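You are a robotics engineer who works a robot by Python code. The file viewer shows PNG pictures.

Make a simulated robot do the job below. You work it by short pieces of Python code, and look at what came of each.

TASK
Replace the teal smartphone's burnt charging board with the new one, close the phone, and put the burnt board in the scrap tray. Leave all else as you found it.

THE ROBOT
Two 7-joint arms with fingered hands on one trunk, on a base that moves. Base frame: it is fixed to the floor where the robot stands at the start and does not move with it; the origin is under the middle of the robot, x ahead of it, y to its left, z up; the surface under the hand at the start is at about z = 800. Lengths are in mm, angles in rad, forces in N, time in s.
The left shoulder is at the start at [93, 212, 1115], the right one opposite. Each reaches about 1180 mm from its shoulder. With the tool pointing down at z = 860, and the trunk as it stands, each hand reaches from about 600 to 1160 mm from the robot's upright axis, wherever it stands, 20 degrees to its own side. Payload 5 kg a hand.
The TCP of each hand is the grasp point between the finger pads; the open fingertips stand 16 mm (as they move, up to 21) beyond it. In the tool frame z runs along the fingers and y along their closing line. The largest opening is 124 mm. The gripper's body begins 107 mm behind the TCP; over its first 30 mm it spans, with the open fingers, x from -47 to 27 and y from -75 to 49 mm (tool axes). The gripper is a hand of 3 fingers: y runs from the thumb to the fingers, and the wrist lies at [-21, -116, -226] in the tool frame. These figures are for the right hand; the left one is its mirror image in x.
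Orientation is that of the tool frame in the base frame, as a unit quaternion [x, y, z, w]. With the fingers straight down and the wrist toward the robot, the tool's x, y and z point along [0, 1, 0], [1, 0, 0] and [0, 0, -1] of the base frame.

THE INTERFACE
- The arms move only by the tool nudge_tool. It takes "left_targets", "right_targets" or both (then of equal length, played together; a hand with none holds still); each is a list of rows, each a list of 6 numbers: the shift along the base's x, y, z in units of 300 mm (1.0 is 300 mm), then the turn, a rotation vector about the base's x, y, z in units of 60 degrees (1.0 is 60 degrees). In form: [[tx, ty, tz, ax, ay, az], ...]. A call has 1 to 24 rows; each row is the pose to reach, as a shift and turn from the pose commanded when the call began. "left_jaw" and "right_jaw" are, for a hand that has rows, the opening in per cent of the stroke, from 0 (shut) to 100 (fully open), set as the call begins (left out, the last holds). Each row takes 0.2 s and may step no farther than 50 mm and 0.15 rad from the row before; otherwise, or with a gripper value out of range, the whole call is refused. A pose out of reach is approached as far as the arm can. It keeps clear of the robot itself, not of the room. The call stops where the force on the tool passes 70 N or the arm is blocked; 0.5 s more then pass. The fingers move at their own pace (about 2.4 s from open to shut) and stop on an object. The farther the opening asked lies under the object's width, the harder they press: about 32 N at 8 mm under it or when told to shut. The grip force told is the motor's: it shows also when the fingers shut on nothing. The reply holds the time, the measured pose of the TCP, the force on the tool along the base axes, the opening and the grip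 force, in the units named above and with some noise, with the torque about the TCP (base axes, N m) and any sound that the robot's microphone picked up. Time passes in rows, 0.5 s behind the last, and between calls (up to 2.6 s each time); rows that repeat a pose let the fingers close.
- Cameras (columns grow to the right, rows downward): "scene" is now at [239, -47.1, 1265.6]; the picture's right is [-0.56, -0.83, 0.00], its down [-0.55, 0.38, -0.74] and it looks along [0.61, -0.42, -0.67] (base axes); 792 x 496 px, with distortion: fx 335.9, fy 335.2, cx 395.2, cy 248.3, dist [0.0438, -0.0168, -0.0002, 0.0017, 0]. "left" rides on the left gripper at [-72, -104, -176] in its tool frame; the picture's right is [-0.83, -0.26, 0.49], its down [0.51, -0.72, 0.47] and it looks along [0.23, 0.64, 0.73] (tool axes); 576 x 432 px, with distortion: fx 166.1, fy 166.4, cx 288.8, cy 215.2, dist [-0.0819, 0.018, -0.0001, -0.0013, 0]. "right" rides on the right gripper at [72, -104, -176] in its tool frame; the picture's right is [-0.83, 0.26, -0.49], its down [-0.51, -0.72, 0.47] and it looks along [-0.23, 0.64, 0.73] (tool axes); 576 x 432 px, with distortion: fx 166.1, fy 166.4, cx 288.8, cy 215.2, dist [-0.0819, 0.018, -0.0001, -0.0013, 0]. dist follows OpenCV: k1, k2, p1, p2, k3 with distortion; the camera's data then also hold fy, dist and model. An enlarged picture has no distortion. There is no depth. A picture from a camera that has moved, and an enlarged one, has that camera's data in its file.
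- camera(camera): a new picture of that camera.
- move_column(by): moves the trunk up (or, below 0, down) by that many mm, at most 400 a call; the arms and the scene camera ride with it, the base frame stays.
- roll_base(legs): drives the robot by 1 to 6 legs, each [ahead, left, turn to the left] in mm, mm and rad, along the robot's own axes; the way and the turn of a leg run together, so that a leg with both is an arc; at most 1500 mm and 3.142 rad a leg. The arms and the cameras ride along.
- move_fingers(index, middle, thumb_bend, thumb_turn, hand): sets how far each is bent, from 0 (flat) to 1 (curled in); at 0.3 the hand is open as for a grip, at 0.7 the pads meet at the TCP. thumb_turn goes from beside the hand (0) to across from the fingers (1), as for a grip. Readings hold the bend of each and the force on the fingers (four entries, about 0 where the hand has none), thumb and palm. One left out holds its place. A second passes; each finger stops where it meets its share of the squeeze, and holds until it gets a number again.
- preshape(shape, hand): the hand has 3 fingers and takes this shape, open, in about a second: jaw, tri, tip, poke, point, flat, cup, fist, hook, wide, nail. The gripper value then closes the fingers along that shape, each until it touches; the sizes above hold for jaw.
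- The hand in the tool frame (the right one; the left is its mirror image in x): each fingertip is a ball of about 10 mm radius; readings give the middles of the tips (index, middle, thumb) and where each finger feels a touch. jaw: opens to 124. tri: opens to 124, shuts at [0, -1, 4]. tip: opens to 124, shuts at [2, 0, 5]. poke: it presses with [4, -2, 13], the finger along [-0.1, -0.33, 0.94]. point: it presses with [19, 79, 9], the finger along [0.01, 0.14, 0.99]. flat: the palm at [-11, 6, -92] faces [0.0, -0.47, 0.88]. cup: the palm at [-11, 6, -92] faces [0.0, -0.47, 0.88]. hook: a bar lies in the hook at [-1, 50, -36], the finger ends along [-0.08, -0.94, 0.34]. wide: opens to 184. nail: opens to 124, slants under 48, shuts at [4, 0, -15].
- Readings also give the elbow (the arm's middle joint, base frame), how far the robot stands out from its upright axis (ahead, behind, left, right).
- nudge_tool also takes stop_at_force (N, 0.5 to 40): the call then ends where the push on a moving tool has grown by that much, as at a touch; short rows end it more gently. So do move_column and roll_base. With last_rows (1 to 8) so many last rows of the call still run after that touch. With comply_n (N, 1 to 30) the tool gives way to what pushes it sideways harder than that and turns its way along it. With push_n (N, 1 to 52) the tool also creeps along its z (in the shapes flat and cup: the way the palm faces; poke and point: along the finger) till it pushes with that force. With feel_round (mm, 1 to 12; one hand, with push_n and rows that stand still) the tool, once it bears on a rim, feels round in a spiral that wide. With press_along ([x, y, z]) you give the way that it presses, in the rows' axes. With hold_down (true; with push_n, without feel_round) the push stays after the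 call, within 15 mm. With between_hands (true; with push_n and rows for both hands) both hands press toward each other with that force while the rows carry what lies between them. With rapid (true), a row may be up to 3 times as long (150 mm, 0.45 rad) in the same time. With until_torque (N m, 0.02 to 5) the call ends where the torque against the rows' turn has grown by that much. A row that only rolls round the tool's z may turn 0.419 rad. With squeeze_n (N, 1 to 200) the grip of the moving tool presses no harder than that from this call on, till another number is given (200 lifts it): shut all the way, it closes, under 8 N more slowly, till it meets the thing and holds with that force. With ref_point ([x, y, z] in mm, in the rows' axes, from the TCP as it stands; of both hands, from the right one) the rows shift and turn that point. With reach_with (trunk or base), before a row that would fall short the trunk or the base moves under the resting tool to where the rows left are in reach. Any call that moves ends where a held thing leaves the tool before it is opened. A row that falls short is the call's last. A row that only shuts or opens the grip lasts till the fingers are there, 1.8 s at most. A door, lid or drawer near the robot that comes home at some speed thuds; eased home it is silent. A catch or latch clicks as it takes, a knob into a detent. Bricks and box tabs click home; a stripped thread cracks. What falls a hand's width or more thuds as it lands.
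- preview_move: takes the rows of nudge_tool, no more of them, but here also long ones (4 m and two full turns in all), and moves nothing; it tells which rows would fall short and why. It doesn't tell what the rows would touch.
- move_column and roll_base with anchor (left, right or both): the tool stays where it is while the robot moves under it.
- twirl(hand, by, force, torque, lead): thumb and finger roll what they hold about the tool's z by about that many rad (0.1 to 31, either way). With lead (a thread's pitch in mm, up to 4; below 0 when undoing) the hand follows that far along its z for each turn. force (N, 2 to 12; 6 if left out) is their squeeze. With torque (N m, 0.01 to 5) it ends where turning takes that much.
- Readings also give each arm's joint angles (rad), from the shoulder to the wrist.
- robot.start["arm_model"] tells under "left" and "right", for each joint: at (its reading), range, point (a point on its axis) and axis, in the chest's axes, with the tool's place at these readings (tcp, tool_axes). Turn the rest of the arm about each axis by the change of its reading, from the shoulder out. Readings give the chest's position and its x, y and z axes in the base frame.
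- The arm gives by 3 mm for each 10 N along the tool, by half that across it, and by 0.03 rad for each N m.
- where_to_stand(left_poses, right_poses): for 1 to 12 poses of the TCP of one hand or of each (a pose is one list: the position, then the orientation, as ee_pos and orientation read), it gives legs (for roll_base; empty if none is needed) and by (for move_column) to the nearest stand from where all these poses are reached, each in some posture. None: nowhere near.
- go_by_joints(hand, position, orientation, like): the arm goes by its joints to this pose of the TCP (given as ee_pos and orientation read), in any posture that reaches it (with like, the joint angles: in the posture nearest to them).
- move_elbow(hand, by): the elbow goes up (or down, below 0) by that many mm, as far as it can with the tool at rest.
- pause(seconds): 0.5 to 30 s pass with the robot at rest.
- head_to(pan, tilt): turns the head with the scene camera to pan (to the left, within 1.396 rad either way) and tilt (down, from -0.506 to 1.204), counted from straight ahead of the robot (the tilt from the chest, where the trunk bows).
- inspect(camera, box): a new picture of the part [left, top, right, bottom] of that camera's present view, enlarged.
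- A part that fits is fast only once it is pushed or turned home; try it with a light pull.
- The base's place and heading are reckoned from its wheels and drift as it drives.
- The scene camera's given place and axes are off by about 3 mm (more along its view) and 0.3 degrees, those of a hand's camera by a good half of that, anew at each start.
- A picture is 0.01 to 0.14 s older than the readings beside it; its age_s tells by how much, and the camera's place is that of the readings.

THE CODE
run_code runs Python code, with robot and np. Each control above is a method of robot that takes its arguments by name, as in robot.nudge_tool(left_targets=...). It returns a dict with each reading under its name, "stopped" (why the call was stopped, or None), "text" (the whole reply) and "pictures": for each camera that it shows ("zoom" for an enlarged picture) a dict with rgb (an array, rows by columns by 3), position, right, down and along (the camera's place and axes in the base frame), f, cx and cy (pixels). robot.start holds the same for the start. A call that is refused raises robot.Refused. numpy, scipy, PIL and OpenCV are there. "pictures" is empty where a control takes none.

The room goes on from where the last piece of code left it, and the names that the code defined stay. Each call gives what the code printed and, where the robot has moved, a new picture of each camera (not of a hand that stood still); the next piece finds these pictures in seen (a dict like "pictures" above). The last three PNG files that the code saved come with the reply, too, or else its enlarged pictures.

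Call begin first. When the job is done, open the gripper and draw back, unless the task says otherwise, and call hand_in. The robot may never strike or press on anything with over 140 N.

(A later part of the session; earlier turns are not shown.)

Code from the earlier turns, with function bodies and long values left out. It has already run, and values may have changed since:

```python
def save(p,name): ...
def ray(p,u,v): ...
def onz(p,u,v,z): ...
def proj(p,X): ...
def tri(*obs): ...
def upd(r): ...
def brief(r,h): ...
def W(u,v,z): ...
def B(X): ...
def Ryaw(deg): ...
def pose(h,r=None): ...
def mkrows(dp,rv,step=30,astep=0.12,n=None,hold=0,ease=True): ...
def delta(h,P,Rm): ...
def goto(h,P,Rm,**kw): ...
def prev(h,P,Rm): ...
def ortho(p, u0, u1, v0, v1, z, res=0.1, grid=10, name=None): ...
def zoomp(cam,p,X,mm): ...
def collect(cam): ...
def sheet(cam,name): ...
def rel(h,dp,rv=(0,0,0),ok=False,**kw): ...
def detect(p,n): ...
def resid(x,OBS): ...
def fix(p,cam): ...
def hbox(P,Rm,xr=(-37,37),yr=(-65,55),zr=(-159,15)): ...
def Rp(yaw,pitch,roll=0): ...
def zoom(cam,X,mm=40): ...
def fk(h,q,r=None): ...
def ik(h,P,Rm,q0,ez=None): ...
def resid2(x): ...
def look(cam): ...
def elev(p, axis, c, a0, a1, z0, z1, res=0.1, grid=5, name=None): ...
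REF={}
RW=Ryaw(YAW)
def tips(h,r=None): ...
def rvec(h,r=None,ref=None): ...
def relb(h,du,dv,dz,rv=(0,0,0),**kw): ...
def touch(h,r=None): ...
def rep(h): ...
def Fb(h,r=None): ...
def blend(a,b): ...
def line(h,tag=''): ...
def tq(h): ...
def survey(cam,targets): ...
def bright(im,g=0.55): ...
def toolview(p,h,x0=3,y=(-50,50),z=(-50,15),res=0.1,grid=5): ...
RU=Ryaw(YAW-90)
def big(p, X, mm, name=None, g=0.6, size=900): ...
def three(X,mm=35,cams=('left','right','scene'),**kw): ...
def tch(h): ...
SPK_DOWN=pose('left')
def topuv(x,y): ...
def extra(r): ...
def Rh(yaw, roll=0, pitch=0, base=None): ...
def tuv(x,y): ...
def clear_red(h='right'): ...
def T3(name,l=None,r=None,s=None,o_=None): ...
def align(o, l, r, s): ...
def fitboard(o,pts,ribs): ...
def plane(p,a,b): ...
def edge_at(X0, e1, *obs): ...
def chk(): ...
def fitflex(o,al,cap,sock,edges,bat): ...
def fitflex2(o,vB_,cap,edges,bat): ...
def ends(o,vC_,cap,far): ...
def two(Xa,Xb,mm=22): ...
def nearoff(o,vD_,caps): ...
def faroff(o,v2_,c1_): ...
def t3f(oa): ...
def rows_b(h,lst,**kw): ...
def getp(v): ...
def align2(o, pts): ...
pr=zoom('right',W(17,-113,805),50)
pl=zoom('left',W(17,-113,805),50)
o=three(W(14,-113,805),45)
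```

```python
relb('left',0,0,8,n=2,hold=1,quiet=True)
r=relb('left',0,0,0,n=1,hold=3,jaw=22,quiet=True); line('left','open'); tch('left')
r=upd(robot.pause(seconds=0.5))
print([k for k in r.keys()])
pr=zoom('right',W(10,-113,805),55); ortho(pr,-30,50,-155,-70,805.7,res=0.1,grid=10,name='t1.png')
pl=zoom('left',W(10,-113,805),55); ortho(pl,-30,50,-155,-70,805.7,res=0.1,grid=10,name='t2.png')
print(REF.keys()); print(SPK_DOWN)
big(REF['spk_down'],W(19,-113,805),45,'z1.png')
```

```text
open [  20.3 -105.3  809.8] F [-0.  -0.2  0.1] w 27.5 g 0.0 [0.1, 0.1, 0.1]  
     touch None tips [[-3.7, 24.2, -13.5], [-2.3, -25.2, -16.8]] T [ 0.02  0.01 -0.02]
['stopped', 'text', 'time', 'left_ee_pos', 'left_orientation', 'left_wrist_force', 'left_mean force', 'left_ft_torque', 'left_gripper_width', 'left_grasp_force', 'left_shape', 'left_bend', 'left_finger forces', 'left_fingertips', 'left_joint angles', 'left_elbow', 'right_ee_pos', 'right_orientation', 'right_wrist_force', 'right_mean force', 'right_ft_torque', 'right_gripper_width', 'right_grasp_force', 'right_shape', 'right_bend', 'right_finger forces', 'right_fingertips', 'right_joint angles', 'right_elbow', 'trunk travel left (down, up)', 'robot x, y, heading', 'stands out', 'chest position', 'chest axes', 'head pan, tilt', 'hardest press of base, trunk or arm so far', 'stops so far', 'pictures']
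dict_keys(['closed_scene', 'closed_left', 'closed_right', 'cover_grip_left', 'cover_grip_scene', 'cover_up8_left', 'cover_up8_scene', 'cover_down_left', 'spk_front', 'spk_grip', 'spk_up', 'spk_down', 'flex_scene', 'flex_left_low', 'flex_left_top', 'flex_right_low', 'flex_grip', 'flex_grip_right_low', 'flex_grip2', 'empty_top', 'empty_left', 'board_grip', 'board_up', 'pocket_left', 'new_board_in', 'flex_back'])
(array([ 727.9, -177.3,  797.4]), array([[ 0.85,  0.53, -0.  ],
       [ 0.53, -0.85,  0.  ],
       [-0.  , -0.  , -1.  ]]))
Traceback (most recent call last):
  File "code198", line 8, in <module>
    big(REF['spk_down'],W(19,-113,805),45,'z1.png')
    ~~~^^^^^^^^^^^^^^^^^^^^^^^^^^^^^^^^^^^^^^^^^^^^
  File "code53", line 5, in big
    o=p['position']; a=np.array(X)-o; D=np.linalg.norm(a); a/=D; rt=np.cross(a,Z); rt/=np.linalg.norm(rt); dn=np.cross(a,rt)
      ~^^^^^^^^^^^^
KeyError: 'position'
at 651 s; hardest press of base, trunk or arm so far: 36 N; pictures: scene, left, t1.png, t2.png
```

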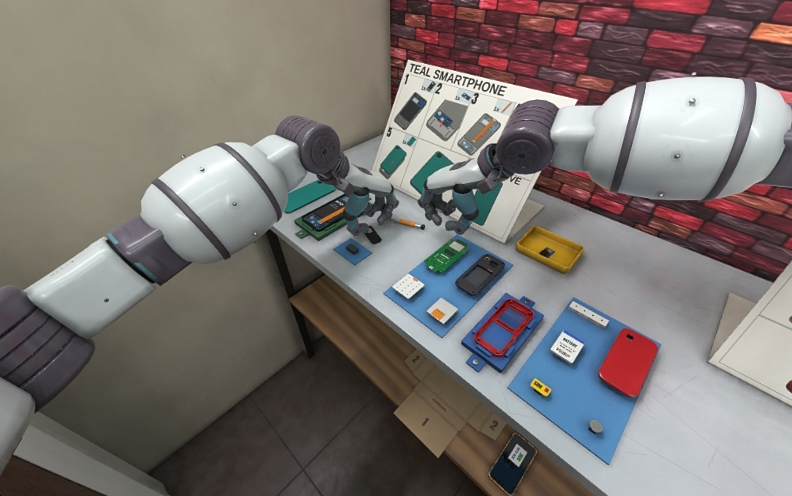

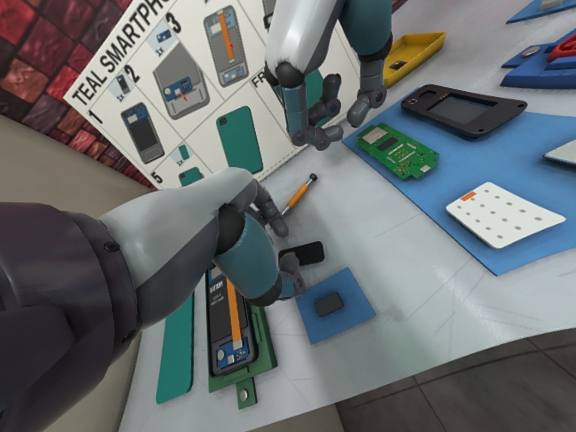

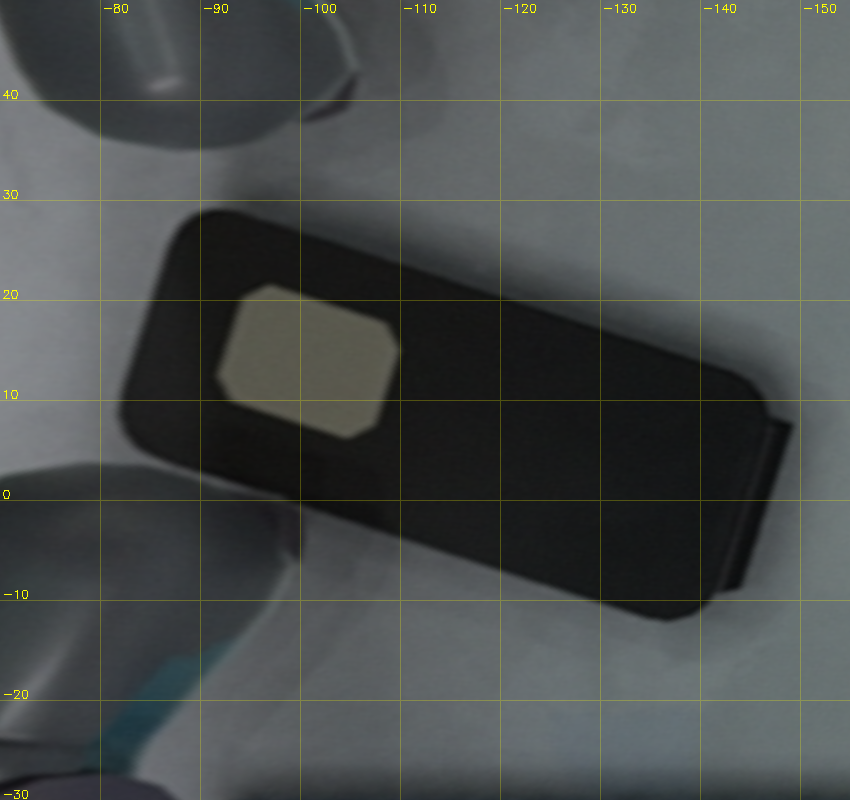

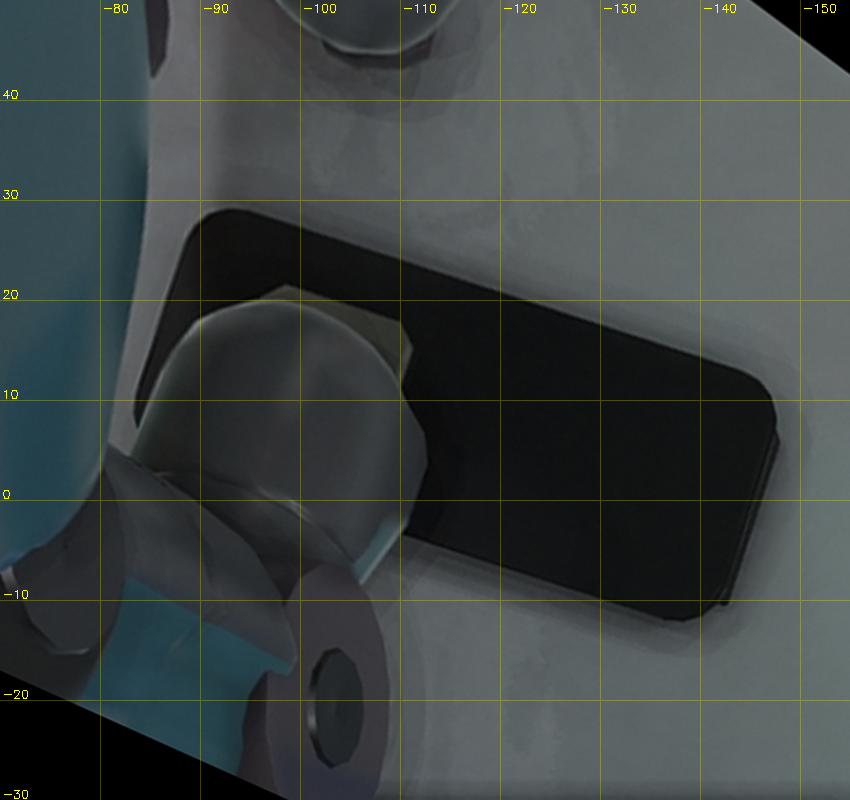

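```python
for k in ('spk_front','spk_grip','spk_up','spk_down'):
    x=REF[k]; print(k,type(x),list(x.keys()) if isinstance(x,dict) else '')
print('elbow',B(np.array(r['left_elbow'])))
x=REF['spk_down']
ks=[k for k in x.keys()]
for i,k in enumerate(ks[:3]):
    try: big(x[k],W(19,-113,805),45,'z%d.png'%(i+1)); print(k,B(np.array(x[k]['position'])))
    except Exception as e: print(k,e)
```

```text
spk_front <class 'dict'> ['position', 'right', 'down', 'along', 'f', 'cx', 'cy', 'age_s', 'rgb']
spk_grip <class 'dict'> ['left_raw', 'left', 'right_raw', 'right', 'scene_raw', 'scene']
spk_up <class 'dict'> ['left_raw', 'left', 'right_raw', 'right', 'scene_raw', 'scene']
spk_down <class 'dict'> ['left_raw', 'left', 'right_raw', 'right', 'scene_raw', 'scene']
elbow [-520.34 -128.4   970.7 ]
left_raw [ -80.05 -177.48  975.36]
left [ -80.05 -177.48  975.36]
right_raw [ -68.89 -424.06 1136.42]
at 651 s; hardest press of base, trunk or arm so far: 36 N; pictures: z1.png, z2.png, z3.png
```

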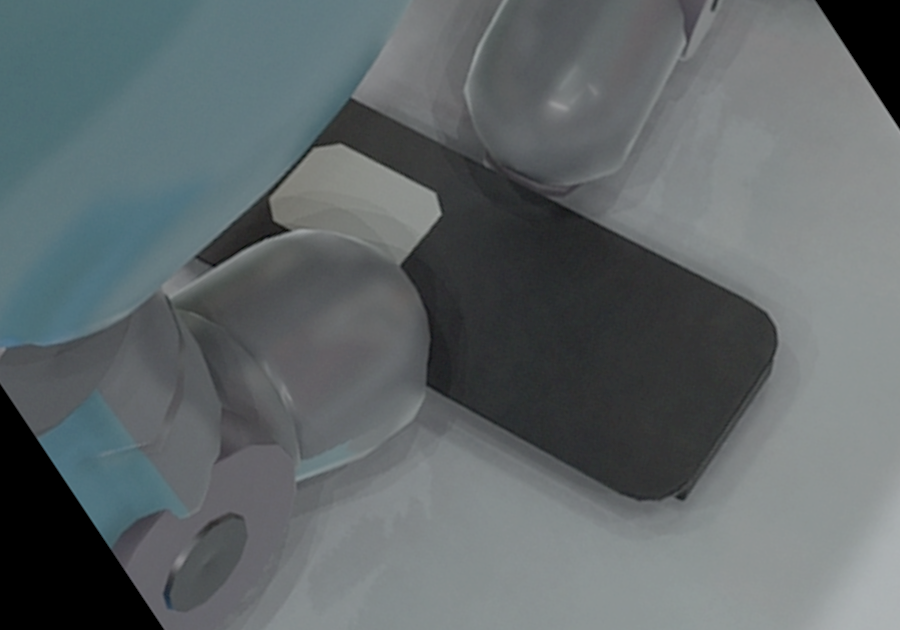

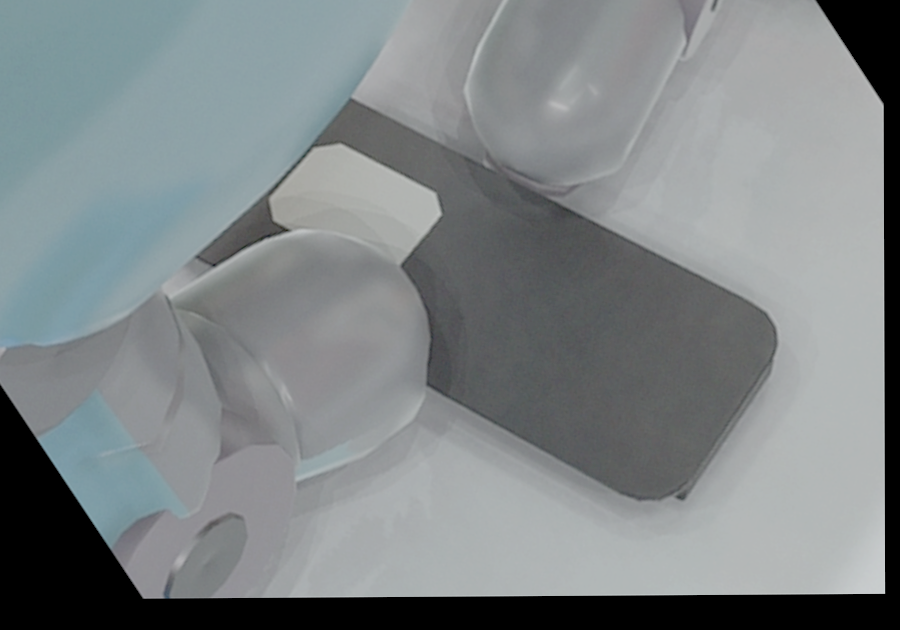

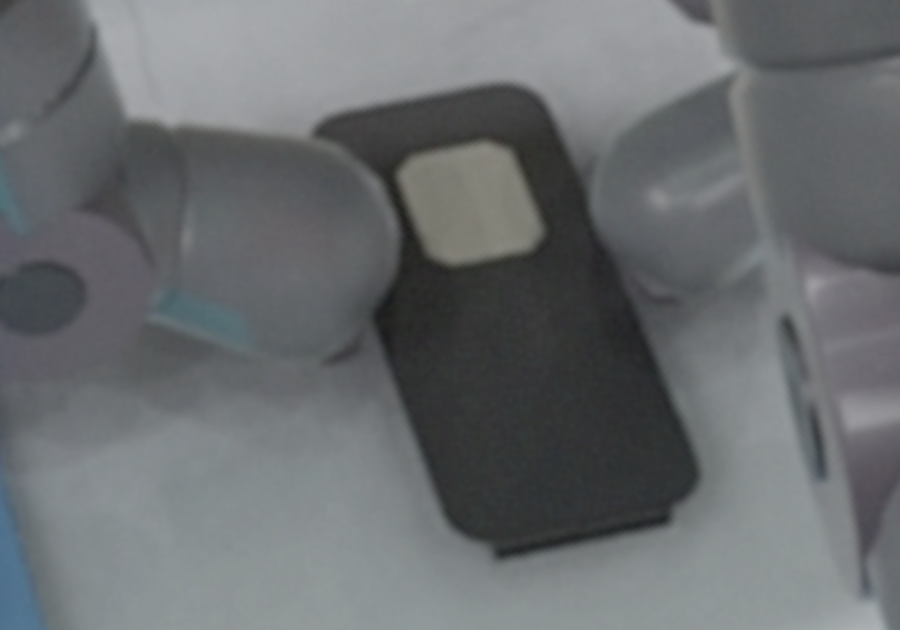

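```python
print(rvec('left',ref=RU))
relb('left',-6.8,-4.5,-4,rv=(0,-1.0,-14.5),n=6,hold=3,jaw=11,quiet=True); line('left','aligned'); tch('left')
print(rvec('left',ref=RU))
r=upd(robot.pause(seconds=1)); print('elbow',B(np.array(r['left_elbow'])))
o=three(W(10,-113,806),35,cams=('left','right'))
```

```text
[ 0.02  2.14 -3.01]
aligned [  14.1 -109.9  803.5] F [-0.3  0.1  0. ] w 13.9 g 0.0 [0.0, 0.1, 0.0]  
     touch None tips [[-5.1, 17.7, -13.7], [-3.6, -17.7, -16.8]] T [-0.01  0.03  0.  ]
[  0.44   0.71 -17.37]
elbow [-520.62 -129.41  964.8 ]
at 654 s; hardest press of base, trunk or arm so far: 36 N; pictures: scene, left, o1.png, o2.png
```

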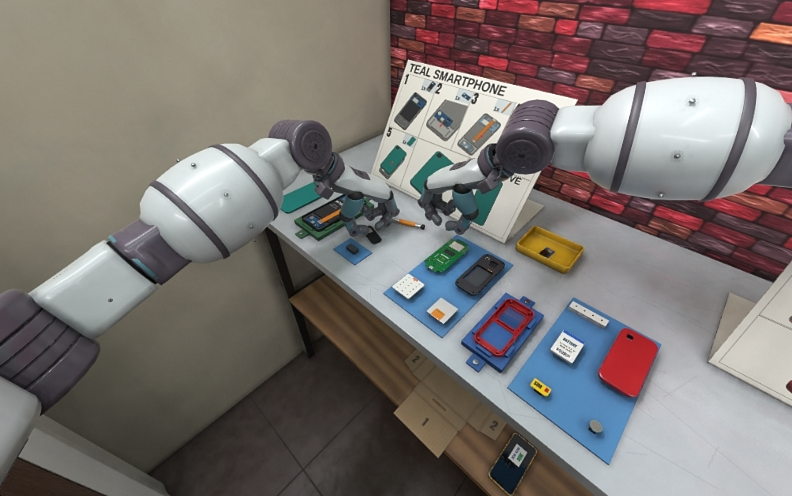

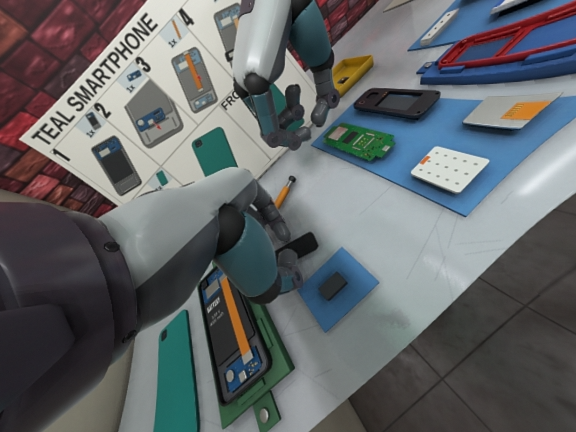

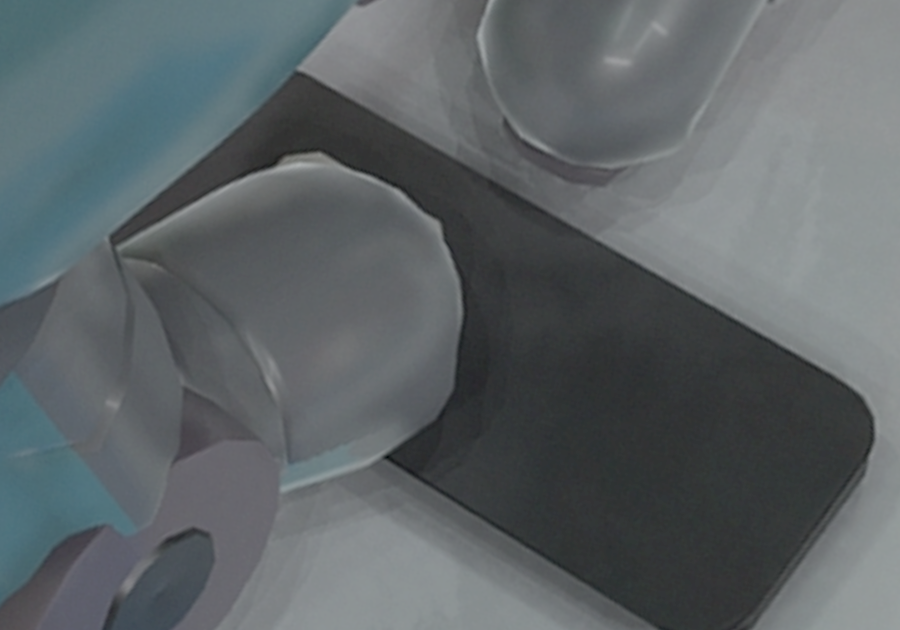

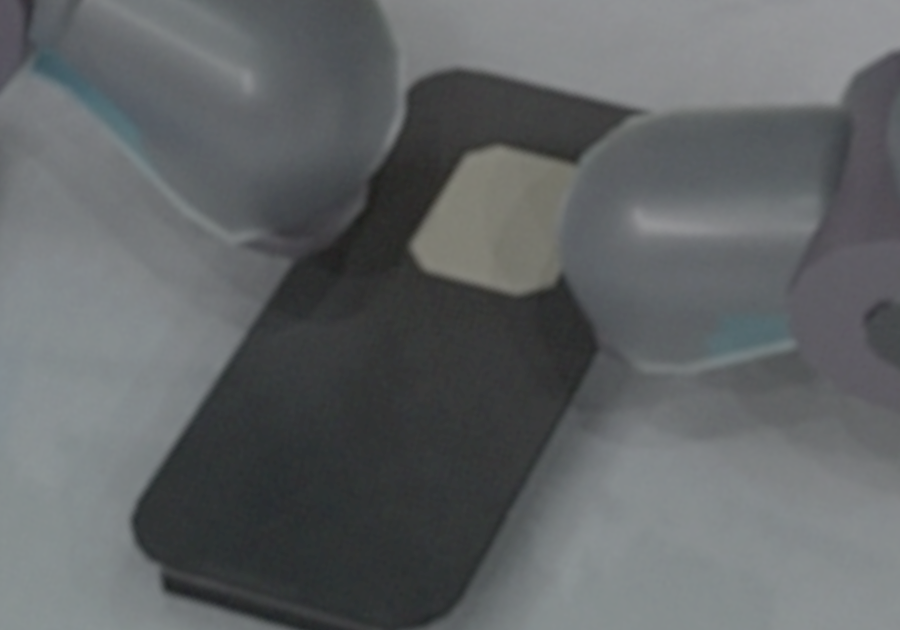

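```python
relb('left',-0.5,0,-2.5,n=2,hold=2,quiet=True); line('left','s0')
tot=-2.5
for i in range(8):
    r=relb('left',0,0,-0.6,n=1,hold=2,quiet=True); tot-=0.6
    line('left','s%.1f'%tot); tch('left')
    ff=r['left_finger forces']
    if max(ff[:5])>0.35: break
print(ff)
o=three(W(10,-113,806),35,cams=('left','right'))
```

```text
s0 [  13.1 -110.4  801.6] F [-0.2  0.1  0. ] w 13.9 g 0.0 [0.1, 0.0, 0.1]  
s-3.1 [  13.1 -109.4  800.5] F [-0.1  0.3  0.1] w 13.9 g 0.0 [0.1, 0.0, 0.0]  
     touch None tips [[-5.1, 17.7, -13.7], [-3.6, -17.7, -16.8]] T [0.01 0.01 0.01]
s-3.7 [  13.3 -109.5  799.1] F [-0.1  0.4 -0.1] w 13.9 g 0.0 [0.1, 0.0, 0.1]  
     touch None tips [[-5.1, 17.7, -13.7], [-3.6, -17.7, -16.8]] T [0.01 0.   0.  ]
s-4.3 [  13.4 -109.6  799.3] F [-0.  -0.1  0.5] w 13.9 g 0.1 [0.1, 0.1, 0.0]  
     touch None tips [[-5.1, 17.7, -13.7], [-3.6, -17.7, -16.8]] T [0.   0.   0.03]
s-4.9 [  13.4 -109.6  799.3] F [-0.1  0.6  0.3] w 13.9 g 0.0 [0.0, 0.1, 0.0]  
     touch None tips [[-5.1, 17.7, -13.7], [-3.6, -17.7, -16.8]] T [0.02 0.01 0.  ]
s-5.5 [  13.3 -109.9  799.2] F [-0.1 -0.4  0.1] w 13.9 g 0.0 [0.0, 0.0, 0.1]  
     touch None tips [[-5.1, 17.7, -13.7], [-3.6, -17.7, -16.8]] T [-0.02  0.04 -0.02]
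s-6.1 [  14.6 -109.3  797.4] F [-0.1  0.4 -0. ] w 13.8 g 0.1 [0.1, 0.1, 0.3]  
     touch None tips [[-5.1, 17.7, -13.7], [-3.6, -17.7, -16.8]] T [0.01 0.   0.  ]
s-6.7 [  14.6 -109.3  797.4] F [ 0.3 -0.1  0.6] w 13.8 g 0.2 [0.0, 0.0, 0.2]  
     touch None tips [[-5.1, 17.7, -13.7], [-3.6, -17.7, -16.8]] T [ 0.01  0.02 -0.03]
s-7.3 [  14.4 -110.9  797.5] F [0.  0.2 1.4] w 14.0 g 0.0 [0.1, 0.0, 1.6]  
     touch [None, None, [2.1, -11.7, -5.8]] tips [[-5.1, 17.7, -13.7], [-3.6, -17.7, -16.8]] T [0.   0.   0.02]
[0.1, 0.0, 0.1, 0.0, 1.6, 0.0]
at 661 s; hardest press of base, trunk or arm so far: 36 N; pictures: scene, left, o1.png, o2.png
```

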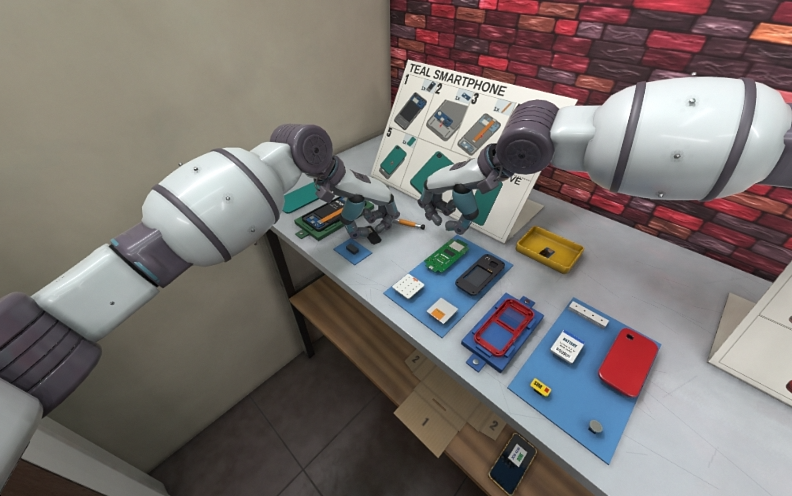

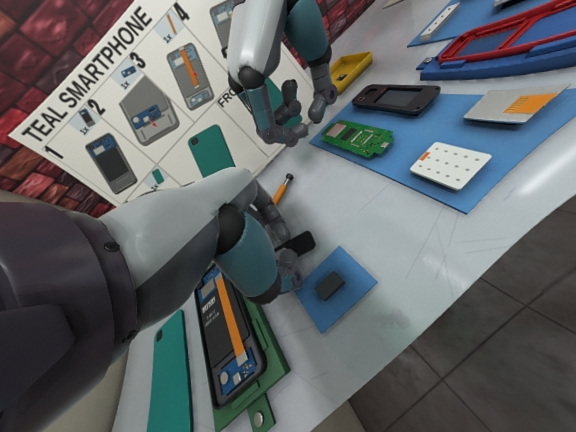

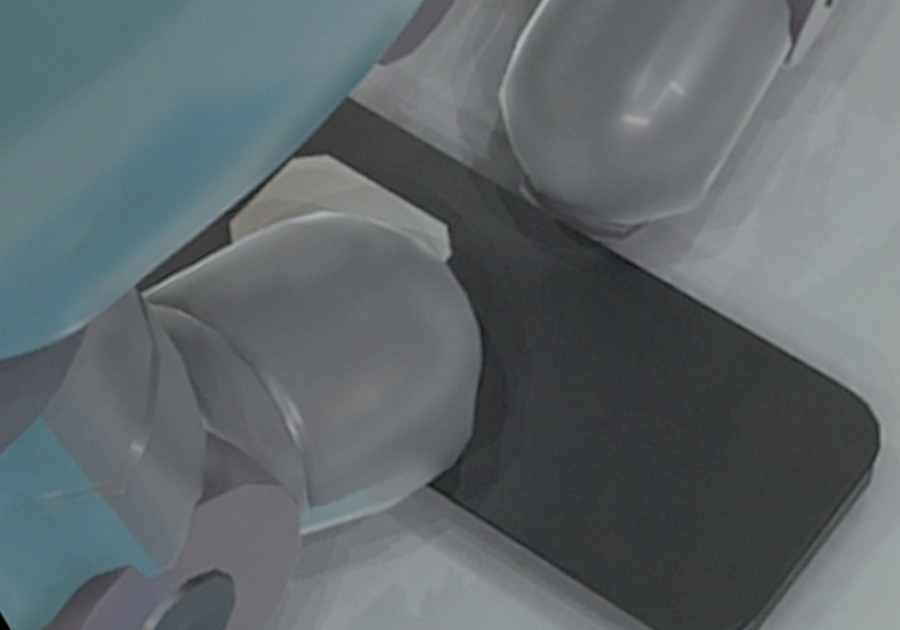

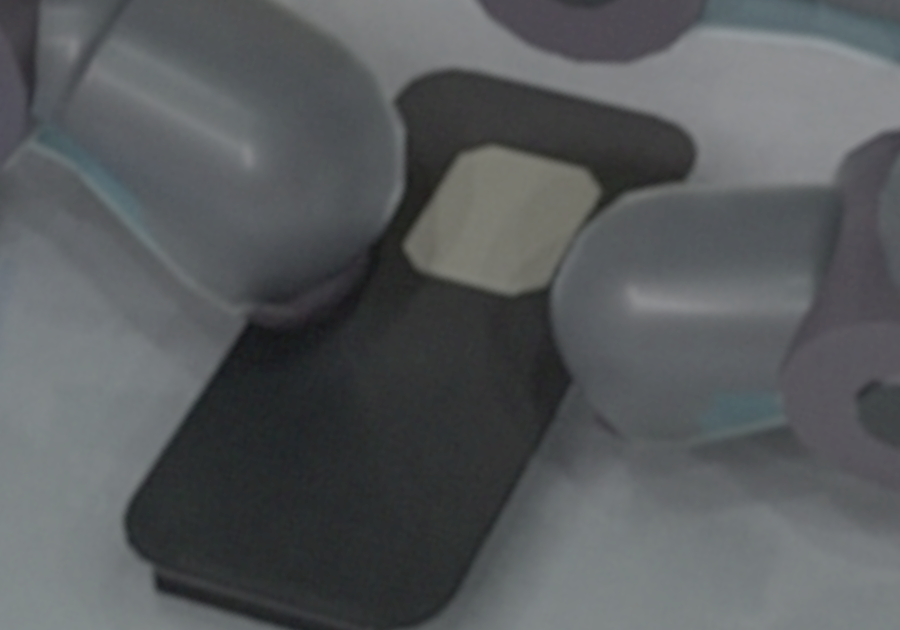

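```python
cy,sy=np.cos(np.deg2rad(-17.5)),np.sin(np.deg2rad(-17.5))
def pl_(a,b): return (a*cy-b*sy, a*sy+b*cy)
relb('left',0,0,3.0,n=2,hold=1,quiet=True)
relb('left',*pl_(-7,0),0,n=3,hold=2,quiet=True); line('left','shift'); tch('left')
tot=-4.3
for i in range(9):
    r=relb('left',0,0,-0.6,n=1,hold=2,quiet=True); tot-=0.6
    line('left','s%.1f'%tot); tch('left')
    ff=r['left_finger forces']
    if max(ff[:5])>0.5: break
print(ff,tot)
o=three(W(6,-113,806),35,cams=('left','right'))
```

```text
shift [   7.4 -108.7  799.8] F [-0.1 -0.1  0.1] w 13.9 g 0.1 [0.1, 0.0, 0.0]  
     touch None tips [[-5.1, 17.7, -13.7], [-3.4, -17.3, -16.7]] T [-0.01  0.03  0.01]
s-4.9 [   7.2 -108.8  799.2] F [-0.1 -0.2  0.8] w 14.0 g 0.1 [0.7, 0.1, 0.0]  
     touch [[-10.4, 10.8, -4.9], None, None] tips [[-5.1, 17.7, -13.7], [-3.4, -17.3, -16.7]] T [-0.04 -0.    0.01]
[0.7, 0.1, 0.1, 0.0, 0.0, 0.1] -4.8999999999999995
at 663 s; hardest press of base, trunk or arm so far: 36 N; pictures: scene, left, o1.png, o2.png
```

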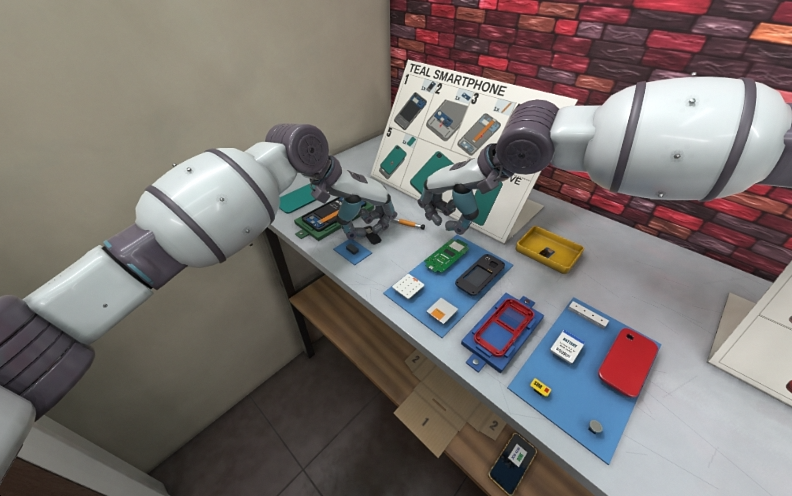

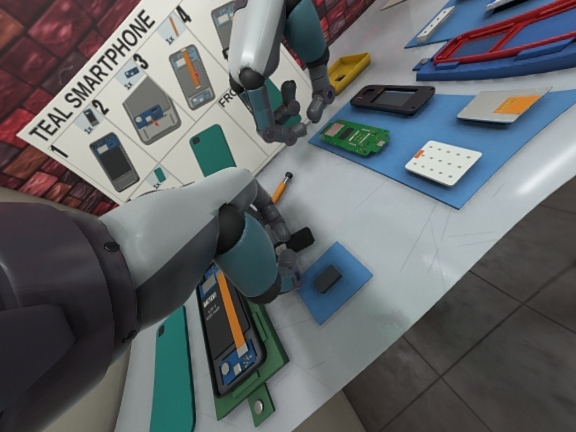

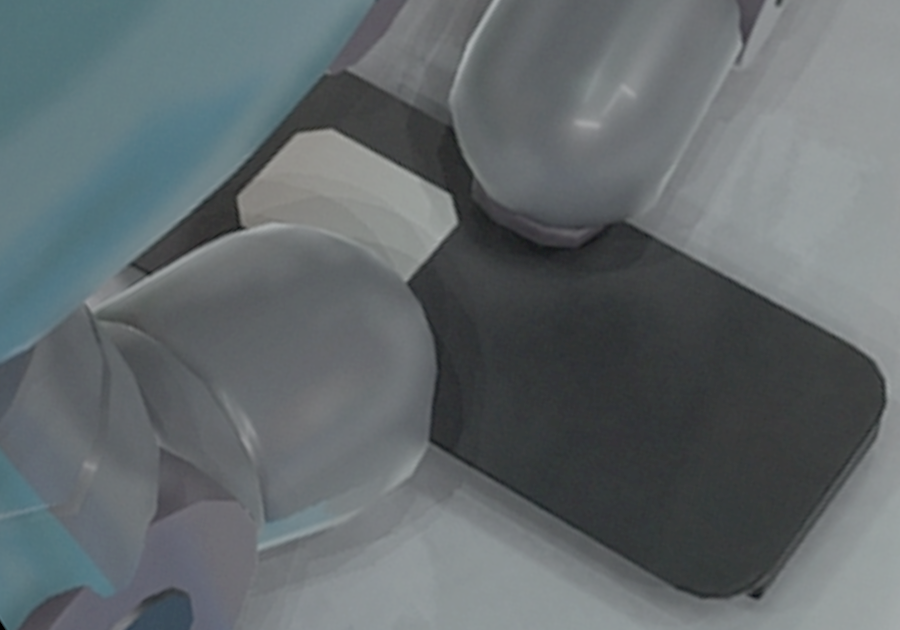

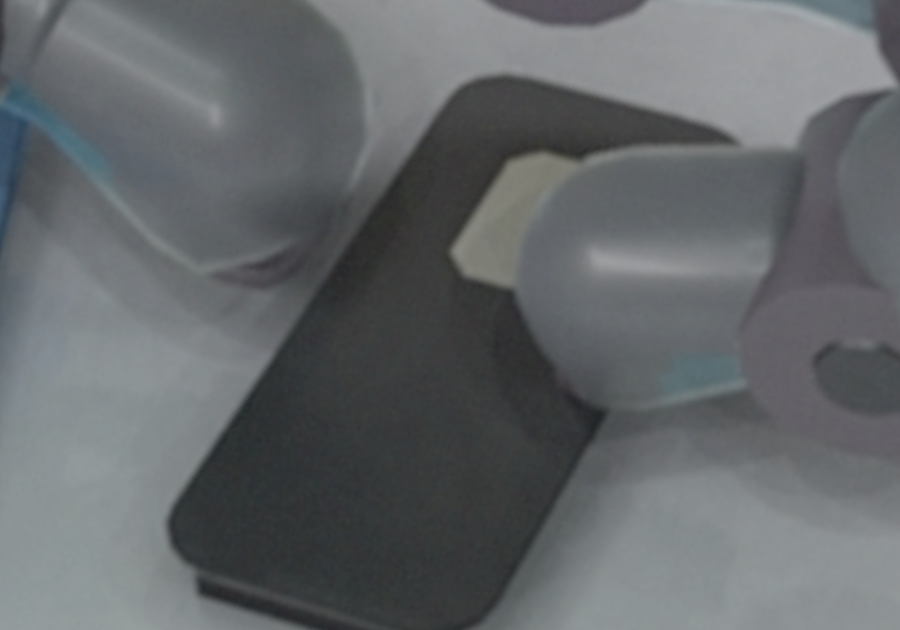

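```python
relb('left',0,0,3.0,n=2,hold=1,quiet=True)
a,b=pl_(0,-2.6)
relb('left',*pl_(4.3,0),0,rv=(a,b,0),n=3,hold=4,jaw=20.5,quiet=True); line('left','open'); tch('left')
relb('left',0,0,-3.0,n=3,hold=1,quiet=True)
relb('left',0,0,-1.3,n=2,hold=3,quiet=True); line('left','down'); tch('left')
print(rvec('left',ref=RU))
o=three(W(9,-113,806),35,cams=('left','right'))
```

```text
open [  10.  -109.   801.6] F [-0.2  0.3  0.3] w 25.8 g 0.1 [0.1, 0.1, 0.0]  
     touch None tips [[-4.1, 23.1, -14.0], [-3.1, -24.2, -17.4]] T [ 0.03  0.01 -0.01]
down [  11.  -109.   798.3] F [0.2 0.2 0.3] w 25.8 g 0.1 [0.1, 0.0, 0.1]  
     touch None tips [[-4.1, 23.1, -14.0], [-3.1, -24.2, -17.4]] T [ 0.03 -0.02 -0.01]
[  0.03  -1.56 -17.26]
at 668 s; hardest press of base, trunk or arm so far: 36 N; pictures: scene, left, o1.png, o2.png
```

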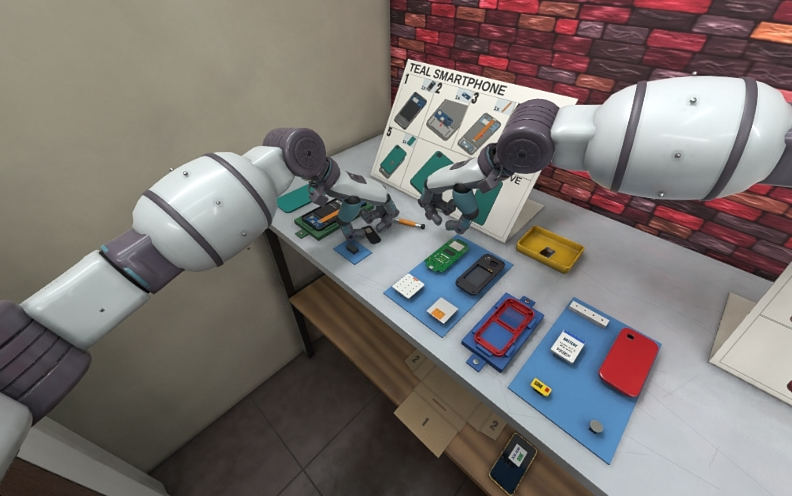

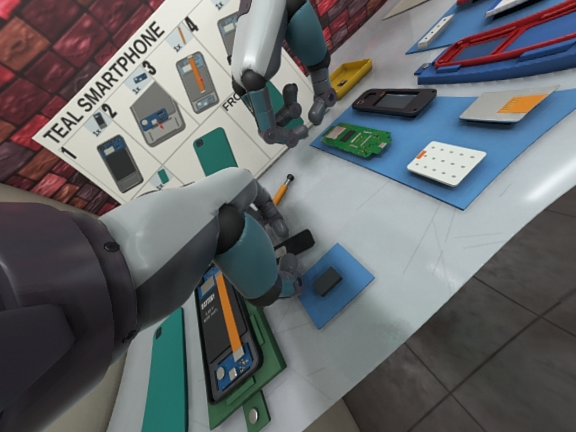

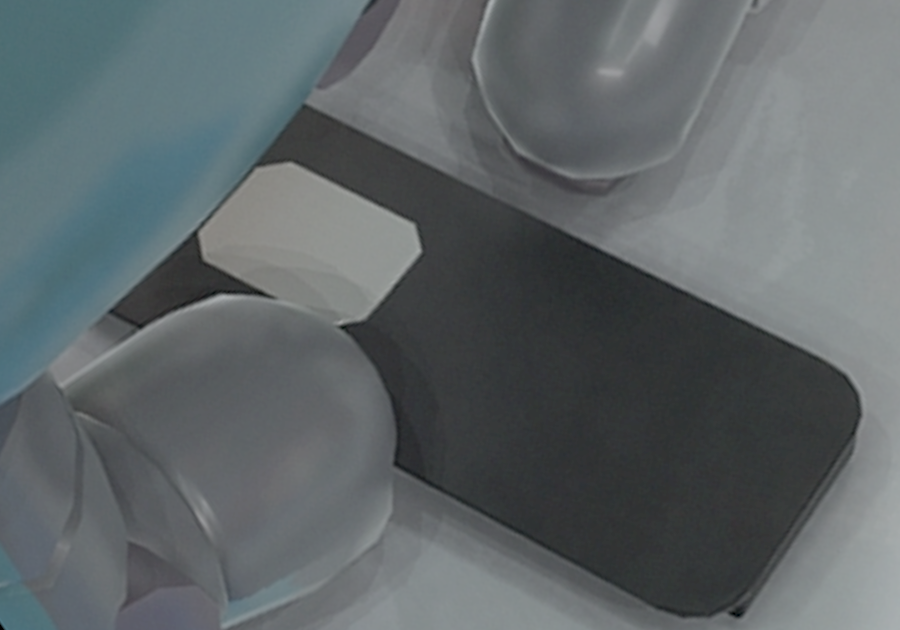

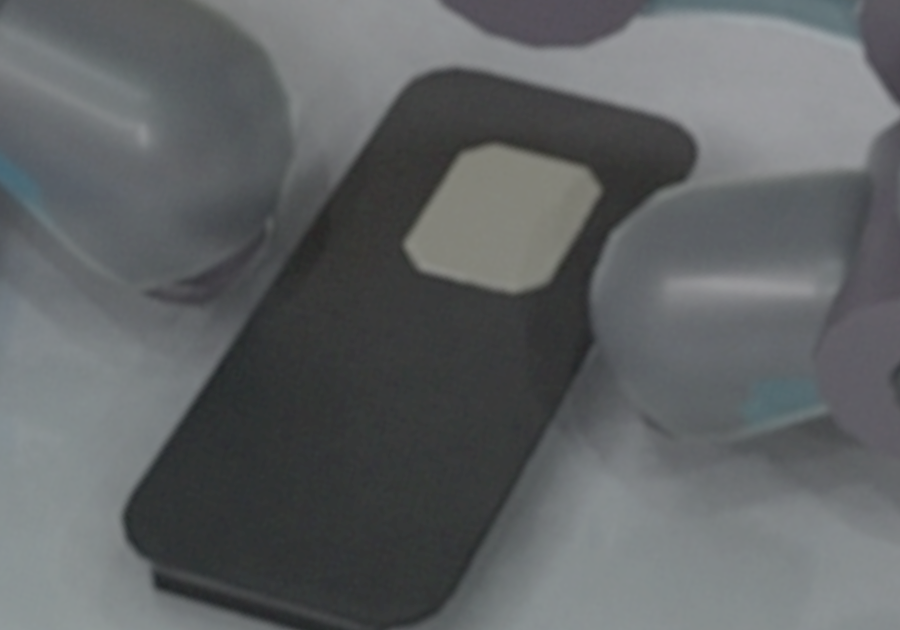

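```python
relb('left',0,0,-0.4,n=1,hold=2,quiet=True); line('left','down')
relb('left',0,0,0,n=1,hold=8,jaw=0,squeeze_n=4,quiet=True,ok=True)
line('left','closed'); tch('left')
r=upd(robot.pause(seconds=2)); line('left','settle'); tch('left')
o=three(W(9,-113,806),35,cams=('left','right'))
```

```text
down [  10.9 -109.   798.4] F [0.1 0.  0.1] w 25.8 g 0.2 [0.0, 0.0, 0.1]  
closed [  10.9 -109.   798.6] F [0.1 0.1 0.5] w 18.2 g 3.9 [3.7, 0.1, 3.7]  
     touch [[0.1, 11.7, -6.0], None, [2.5, -14.5, -6.4]] tips [[-5.1, 19.0, -14.0], [-3.2, -22.0, -15.8]] T [-0.05  0.03  0.01]
settle [  10.9 -109.   798.6] F [-0.2 -0.   0.8] w 18.2 g 3.5 [3.7, 0.0, 3.7]  
     touch [[0.9, 12.0, -5.9], None, [3.2, -14.5, -5.0]] tips [[-5.1, 19.0, -14.0], [-3.2, -22.0, -15.8]] T [-0.01  0.04  0.03]
at 673 s; hardest press of base, trunk or arm so far: 36 N; pictures: scene, left, o1.png, o2.png
```

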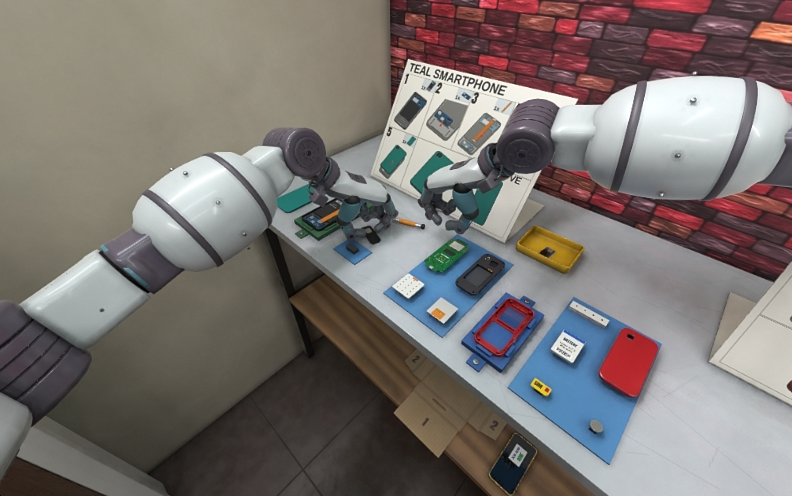

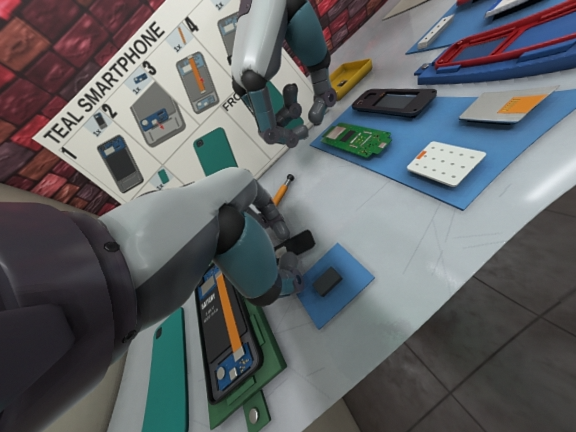

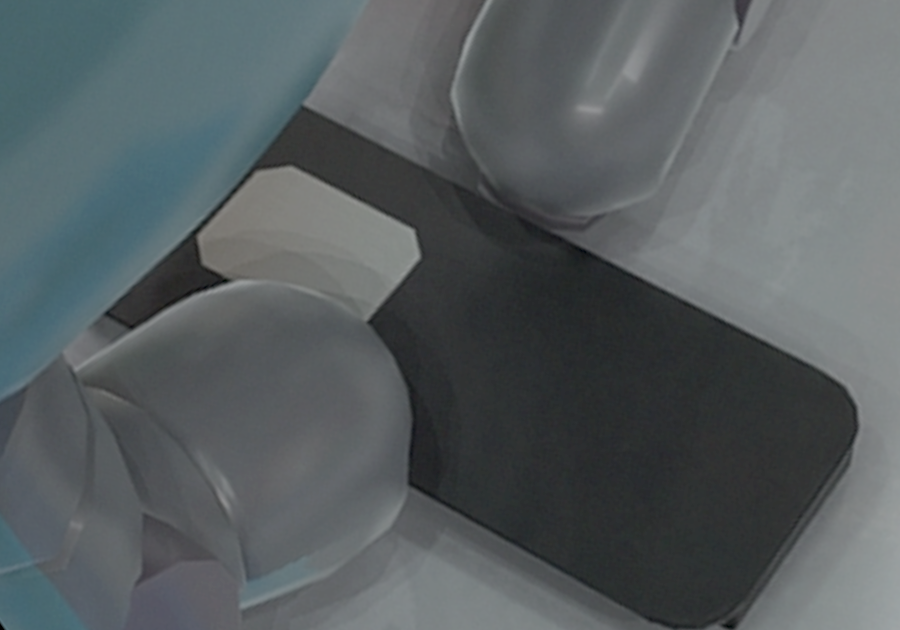

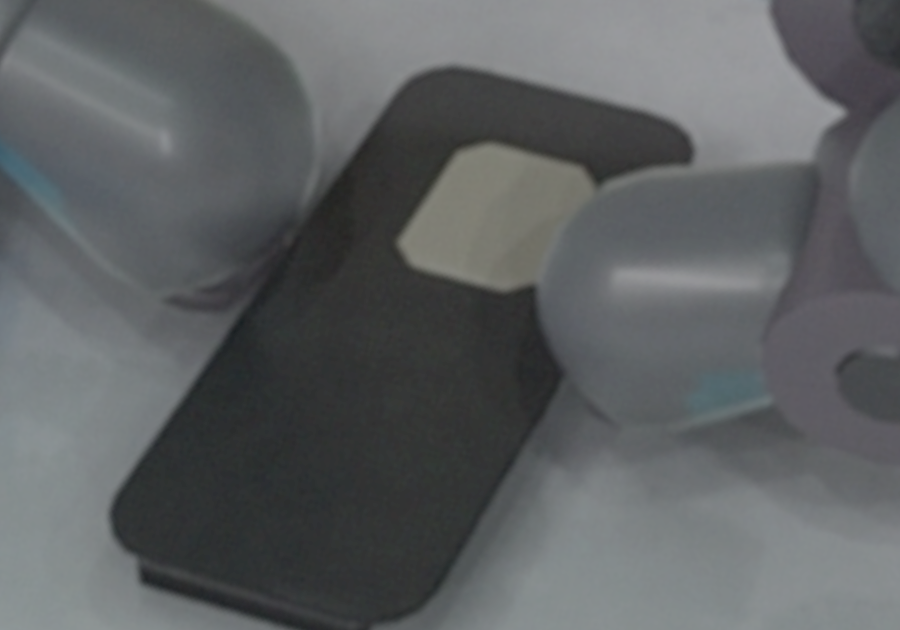

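```python
pr=zoom('right',W(10,-113,805),55); ortho(pr,-30,50,-155,-70,805.7,res=0.1,grid=10,name='t1.png')
relb('left',0,0,3,n=3,hold=2,quiet=True,ok=True); line('left','lift3'); tch('left')
r=upd(robot.pause(seconds=3)); line('left','settle'); tch('left')
o=three(W(9,-113,809),35,cams=('left','right'))
```

```text
lift3 [   9.4 -109.8  799.9] F [-0.5 -0.1 -0.2] w 18.1 g 4.3 [3.4, 0.0, 3.4]  
     touch [[1.1, 12.1, -6.0], None, [3.2, -14.0, -5.8]] tips [[-5.1, 19.0, -14.0], [-3.2, -22.0, -15.8]] T [-0.01 -0.03  0.05]
settle [   9.4 -109.8  799.8] F [-0.1  0.   0. ] w 18.1 g 3.9 [3.4, 0.1, 3.4]  
     touch [[1.0, 12.2, -5.9], None, [2.8, -13.8, -5.7]] tips [[-5.1, 19.0, -14.0], [-3.2, -22.0, -15.8]] T [ 0.01 -0.04  0.02]
at 677 s; hardest press of base, trunk or arm so far: 36 N; pictures: scene, t1.png, o1.png, o2.png
```

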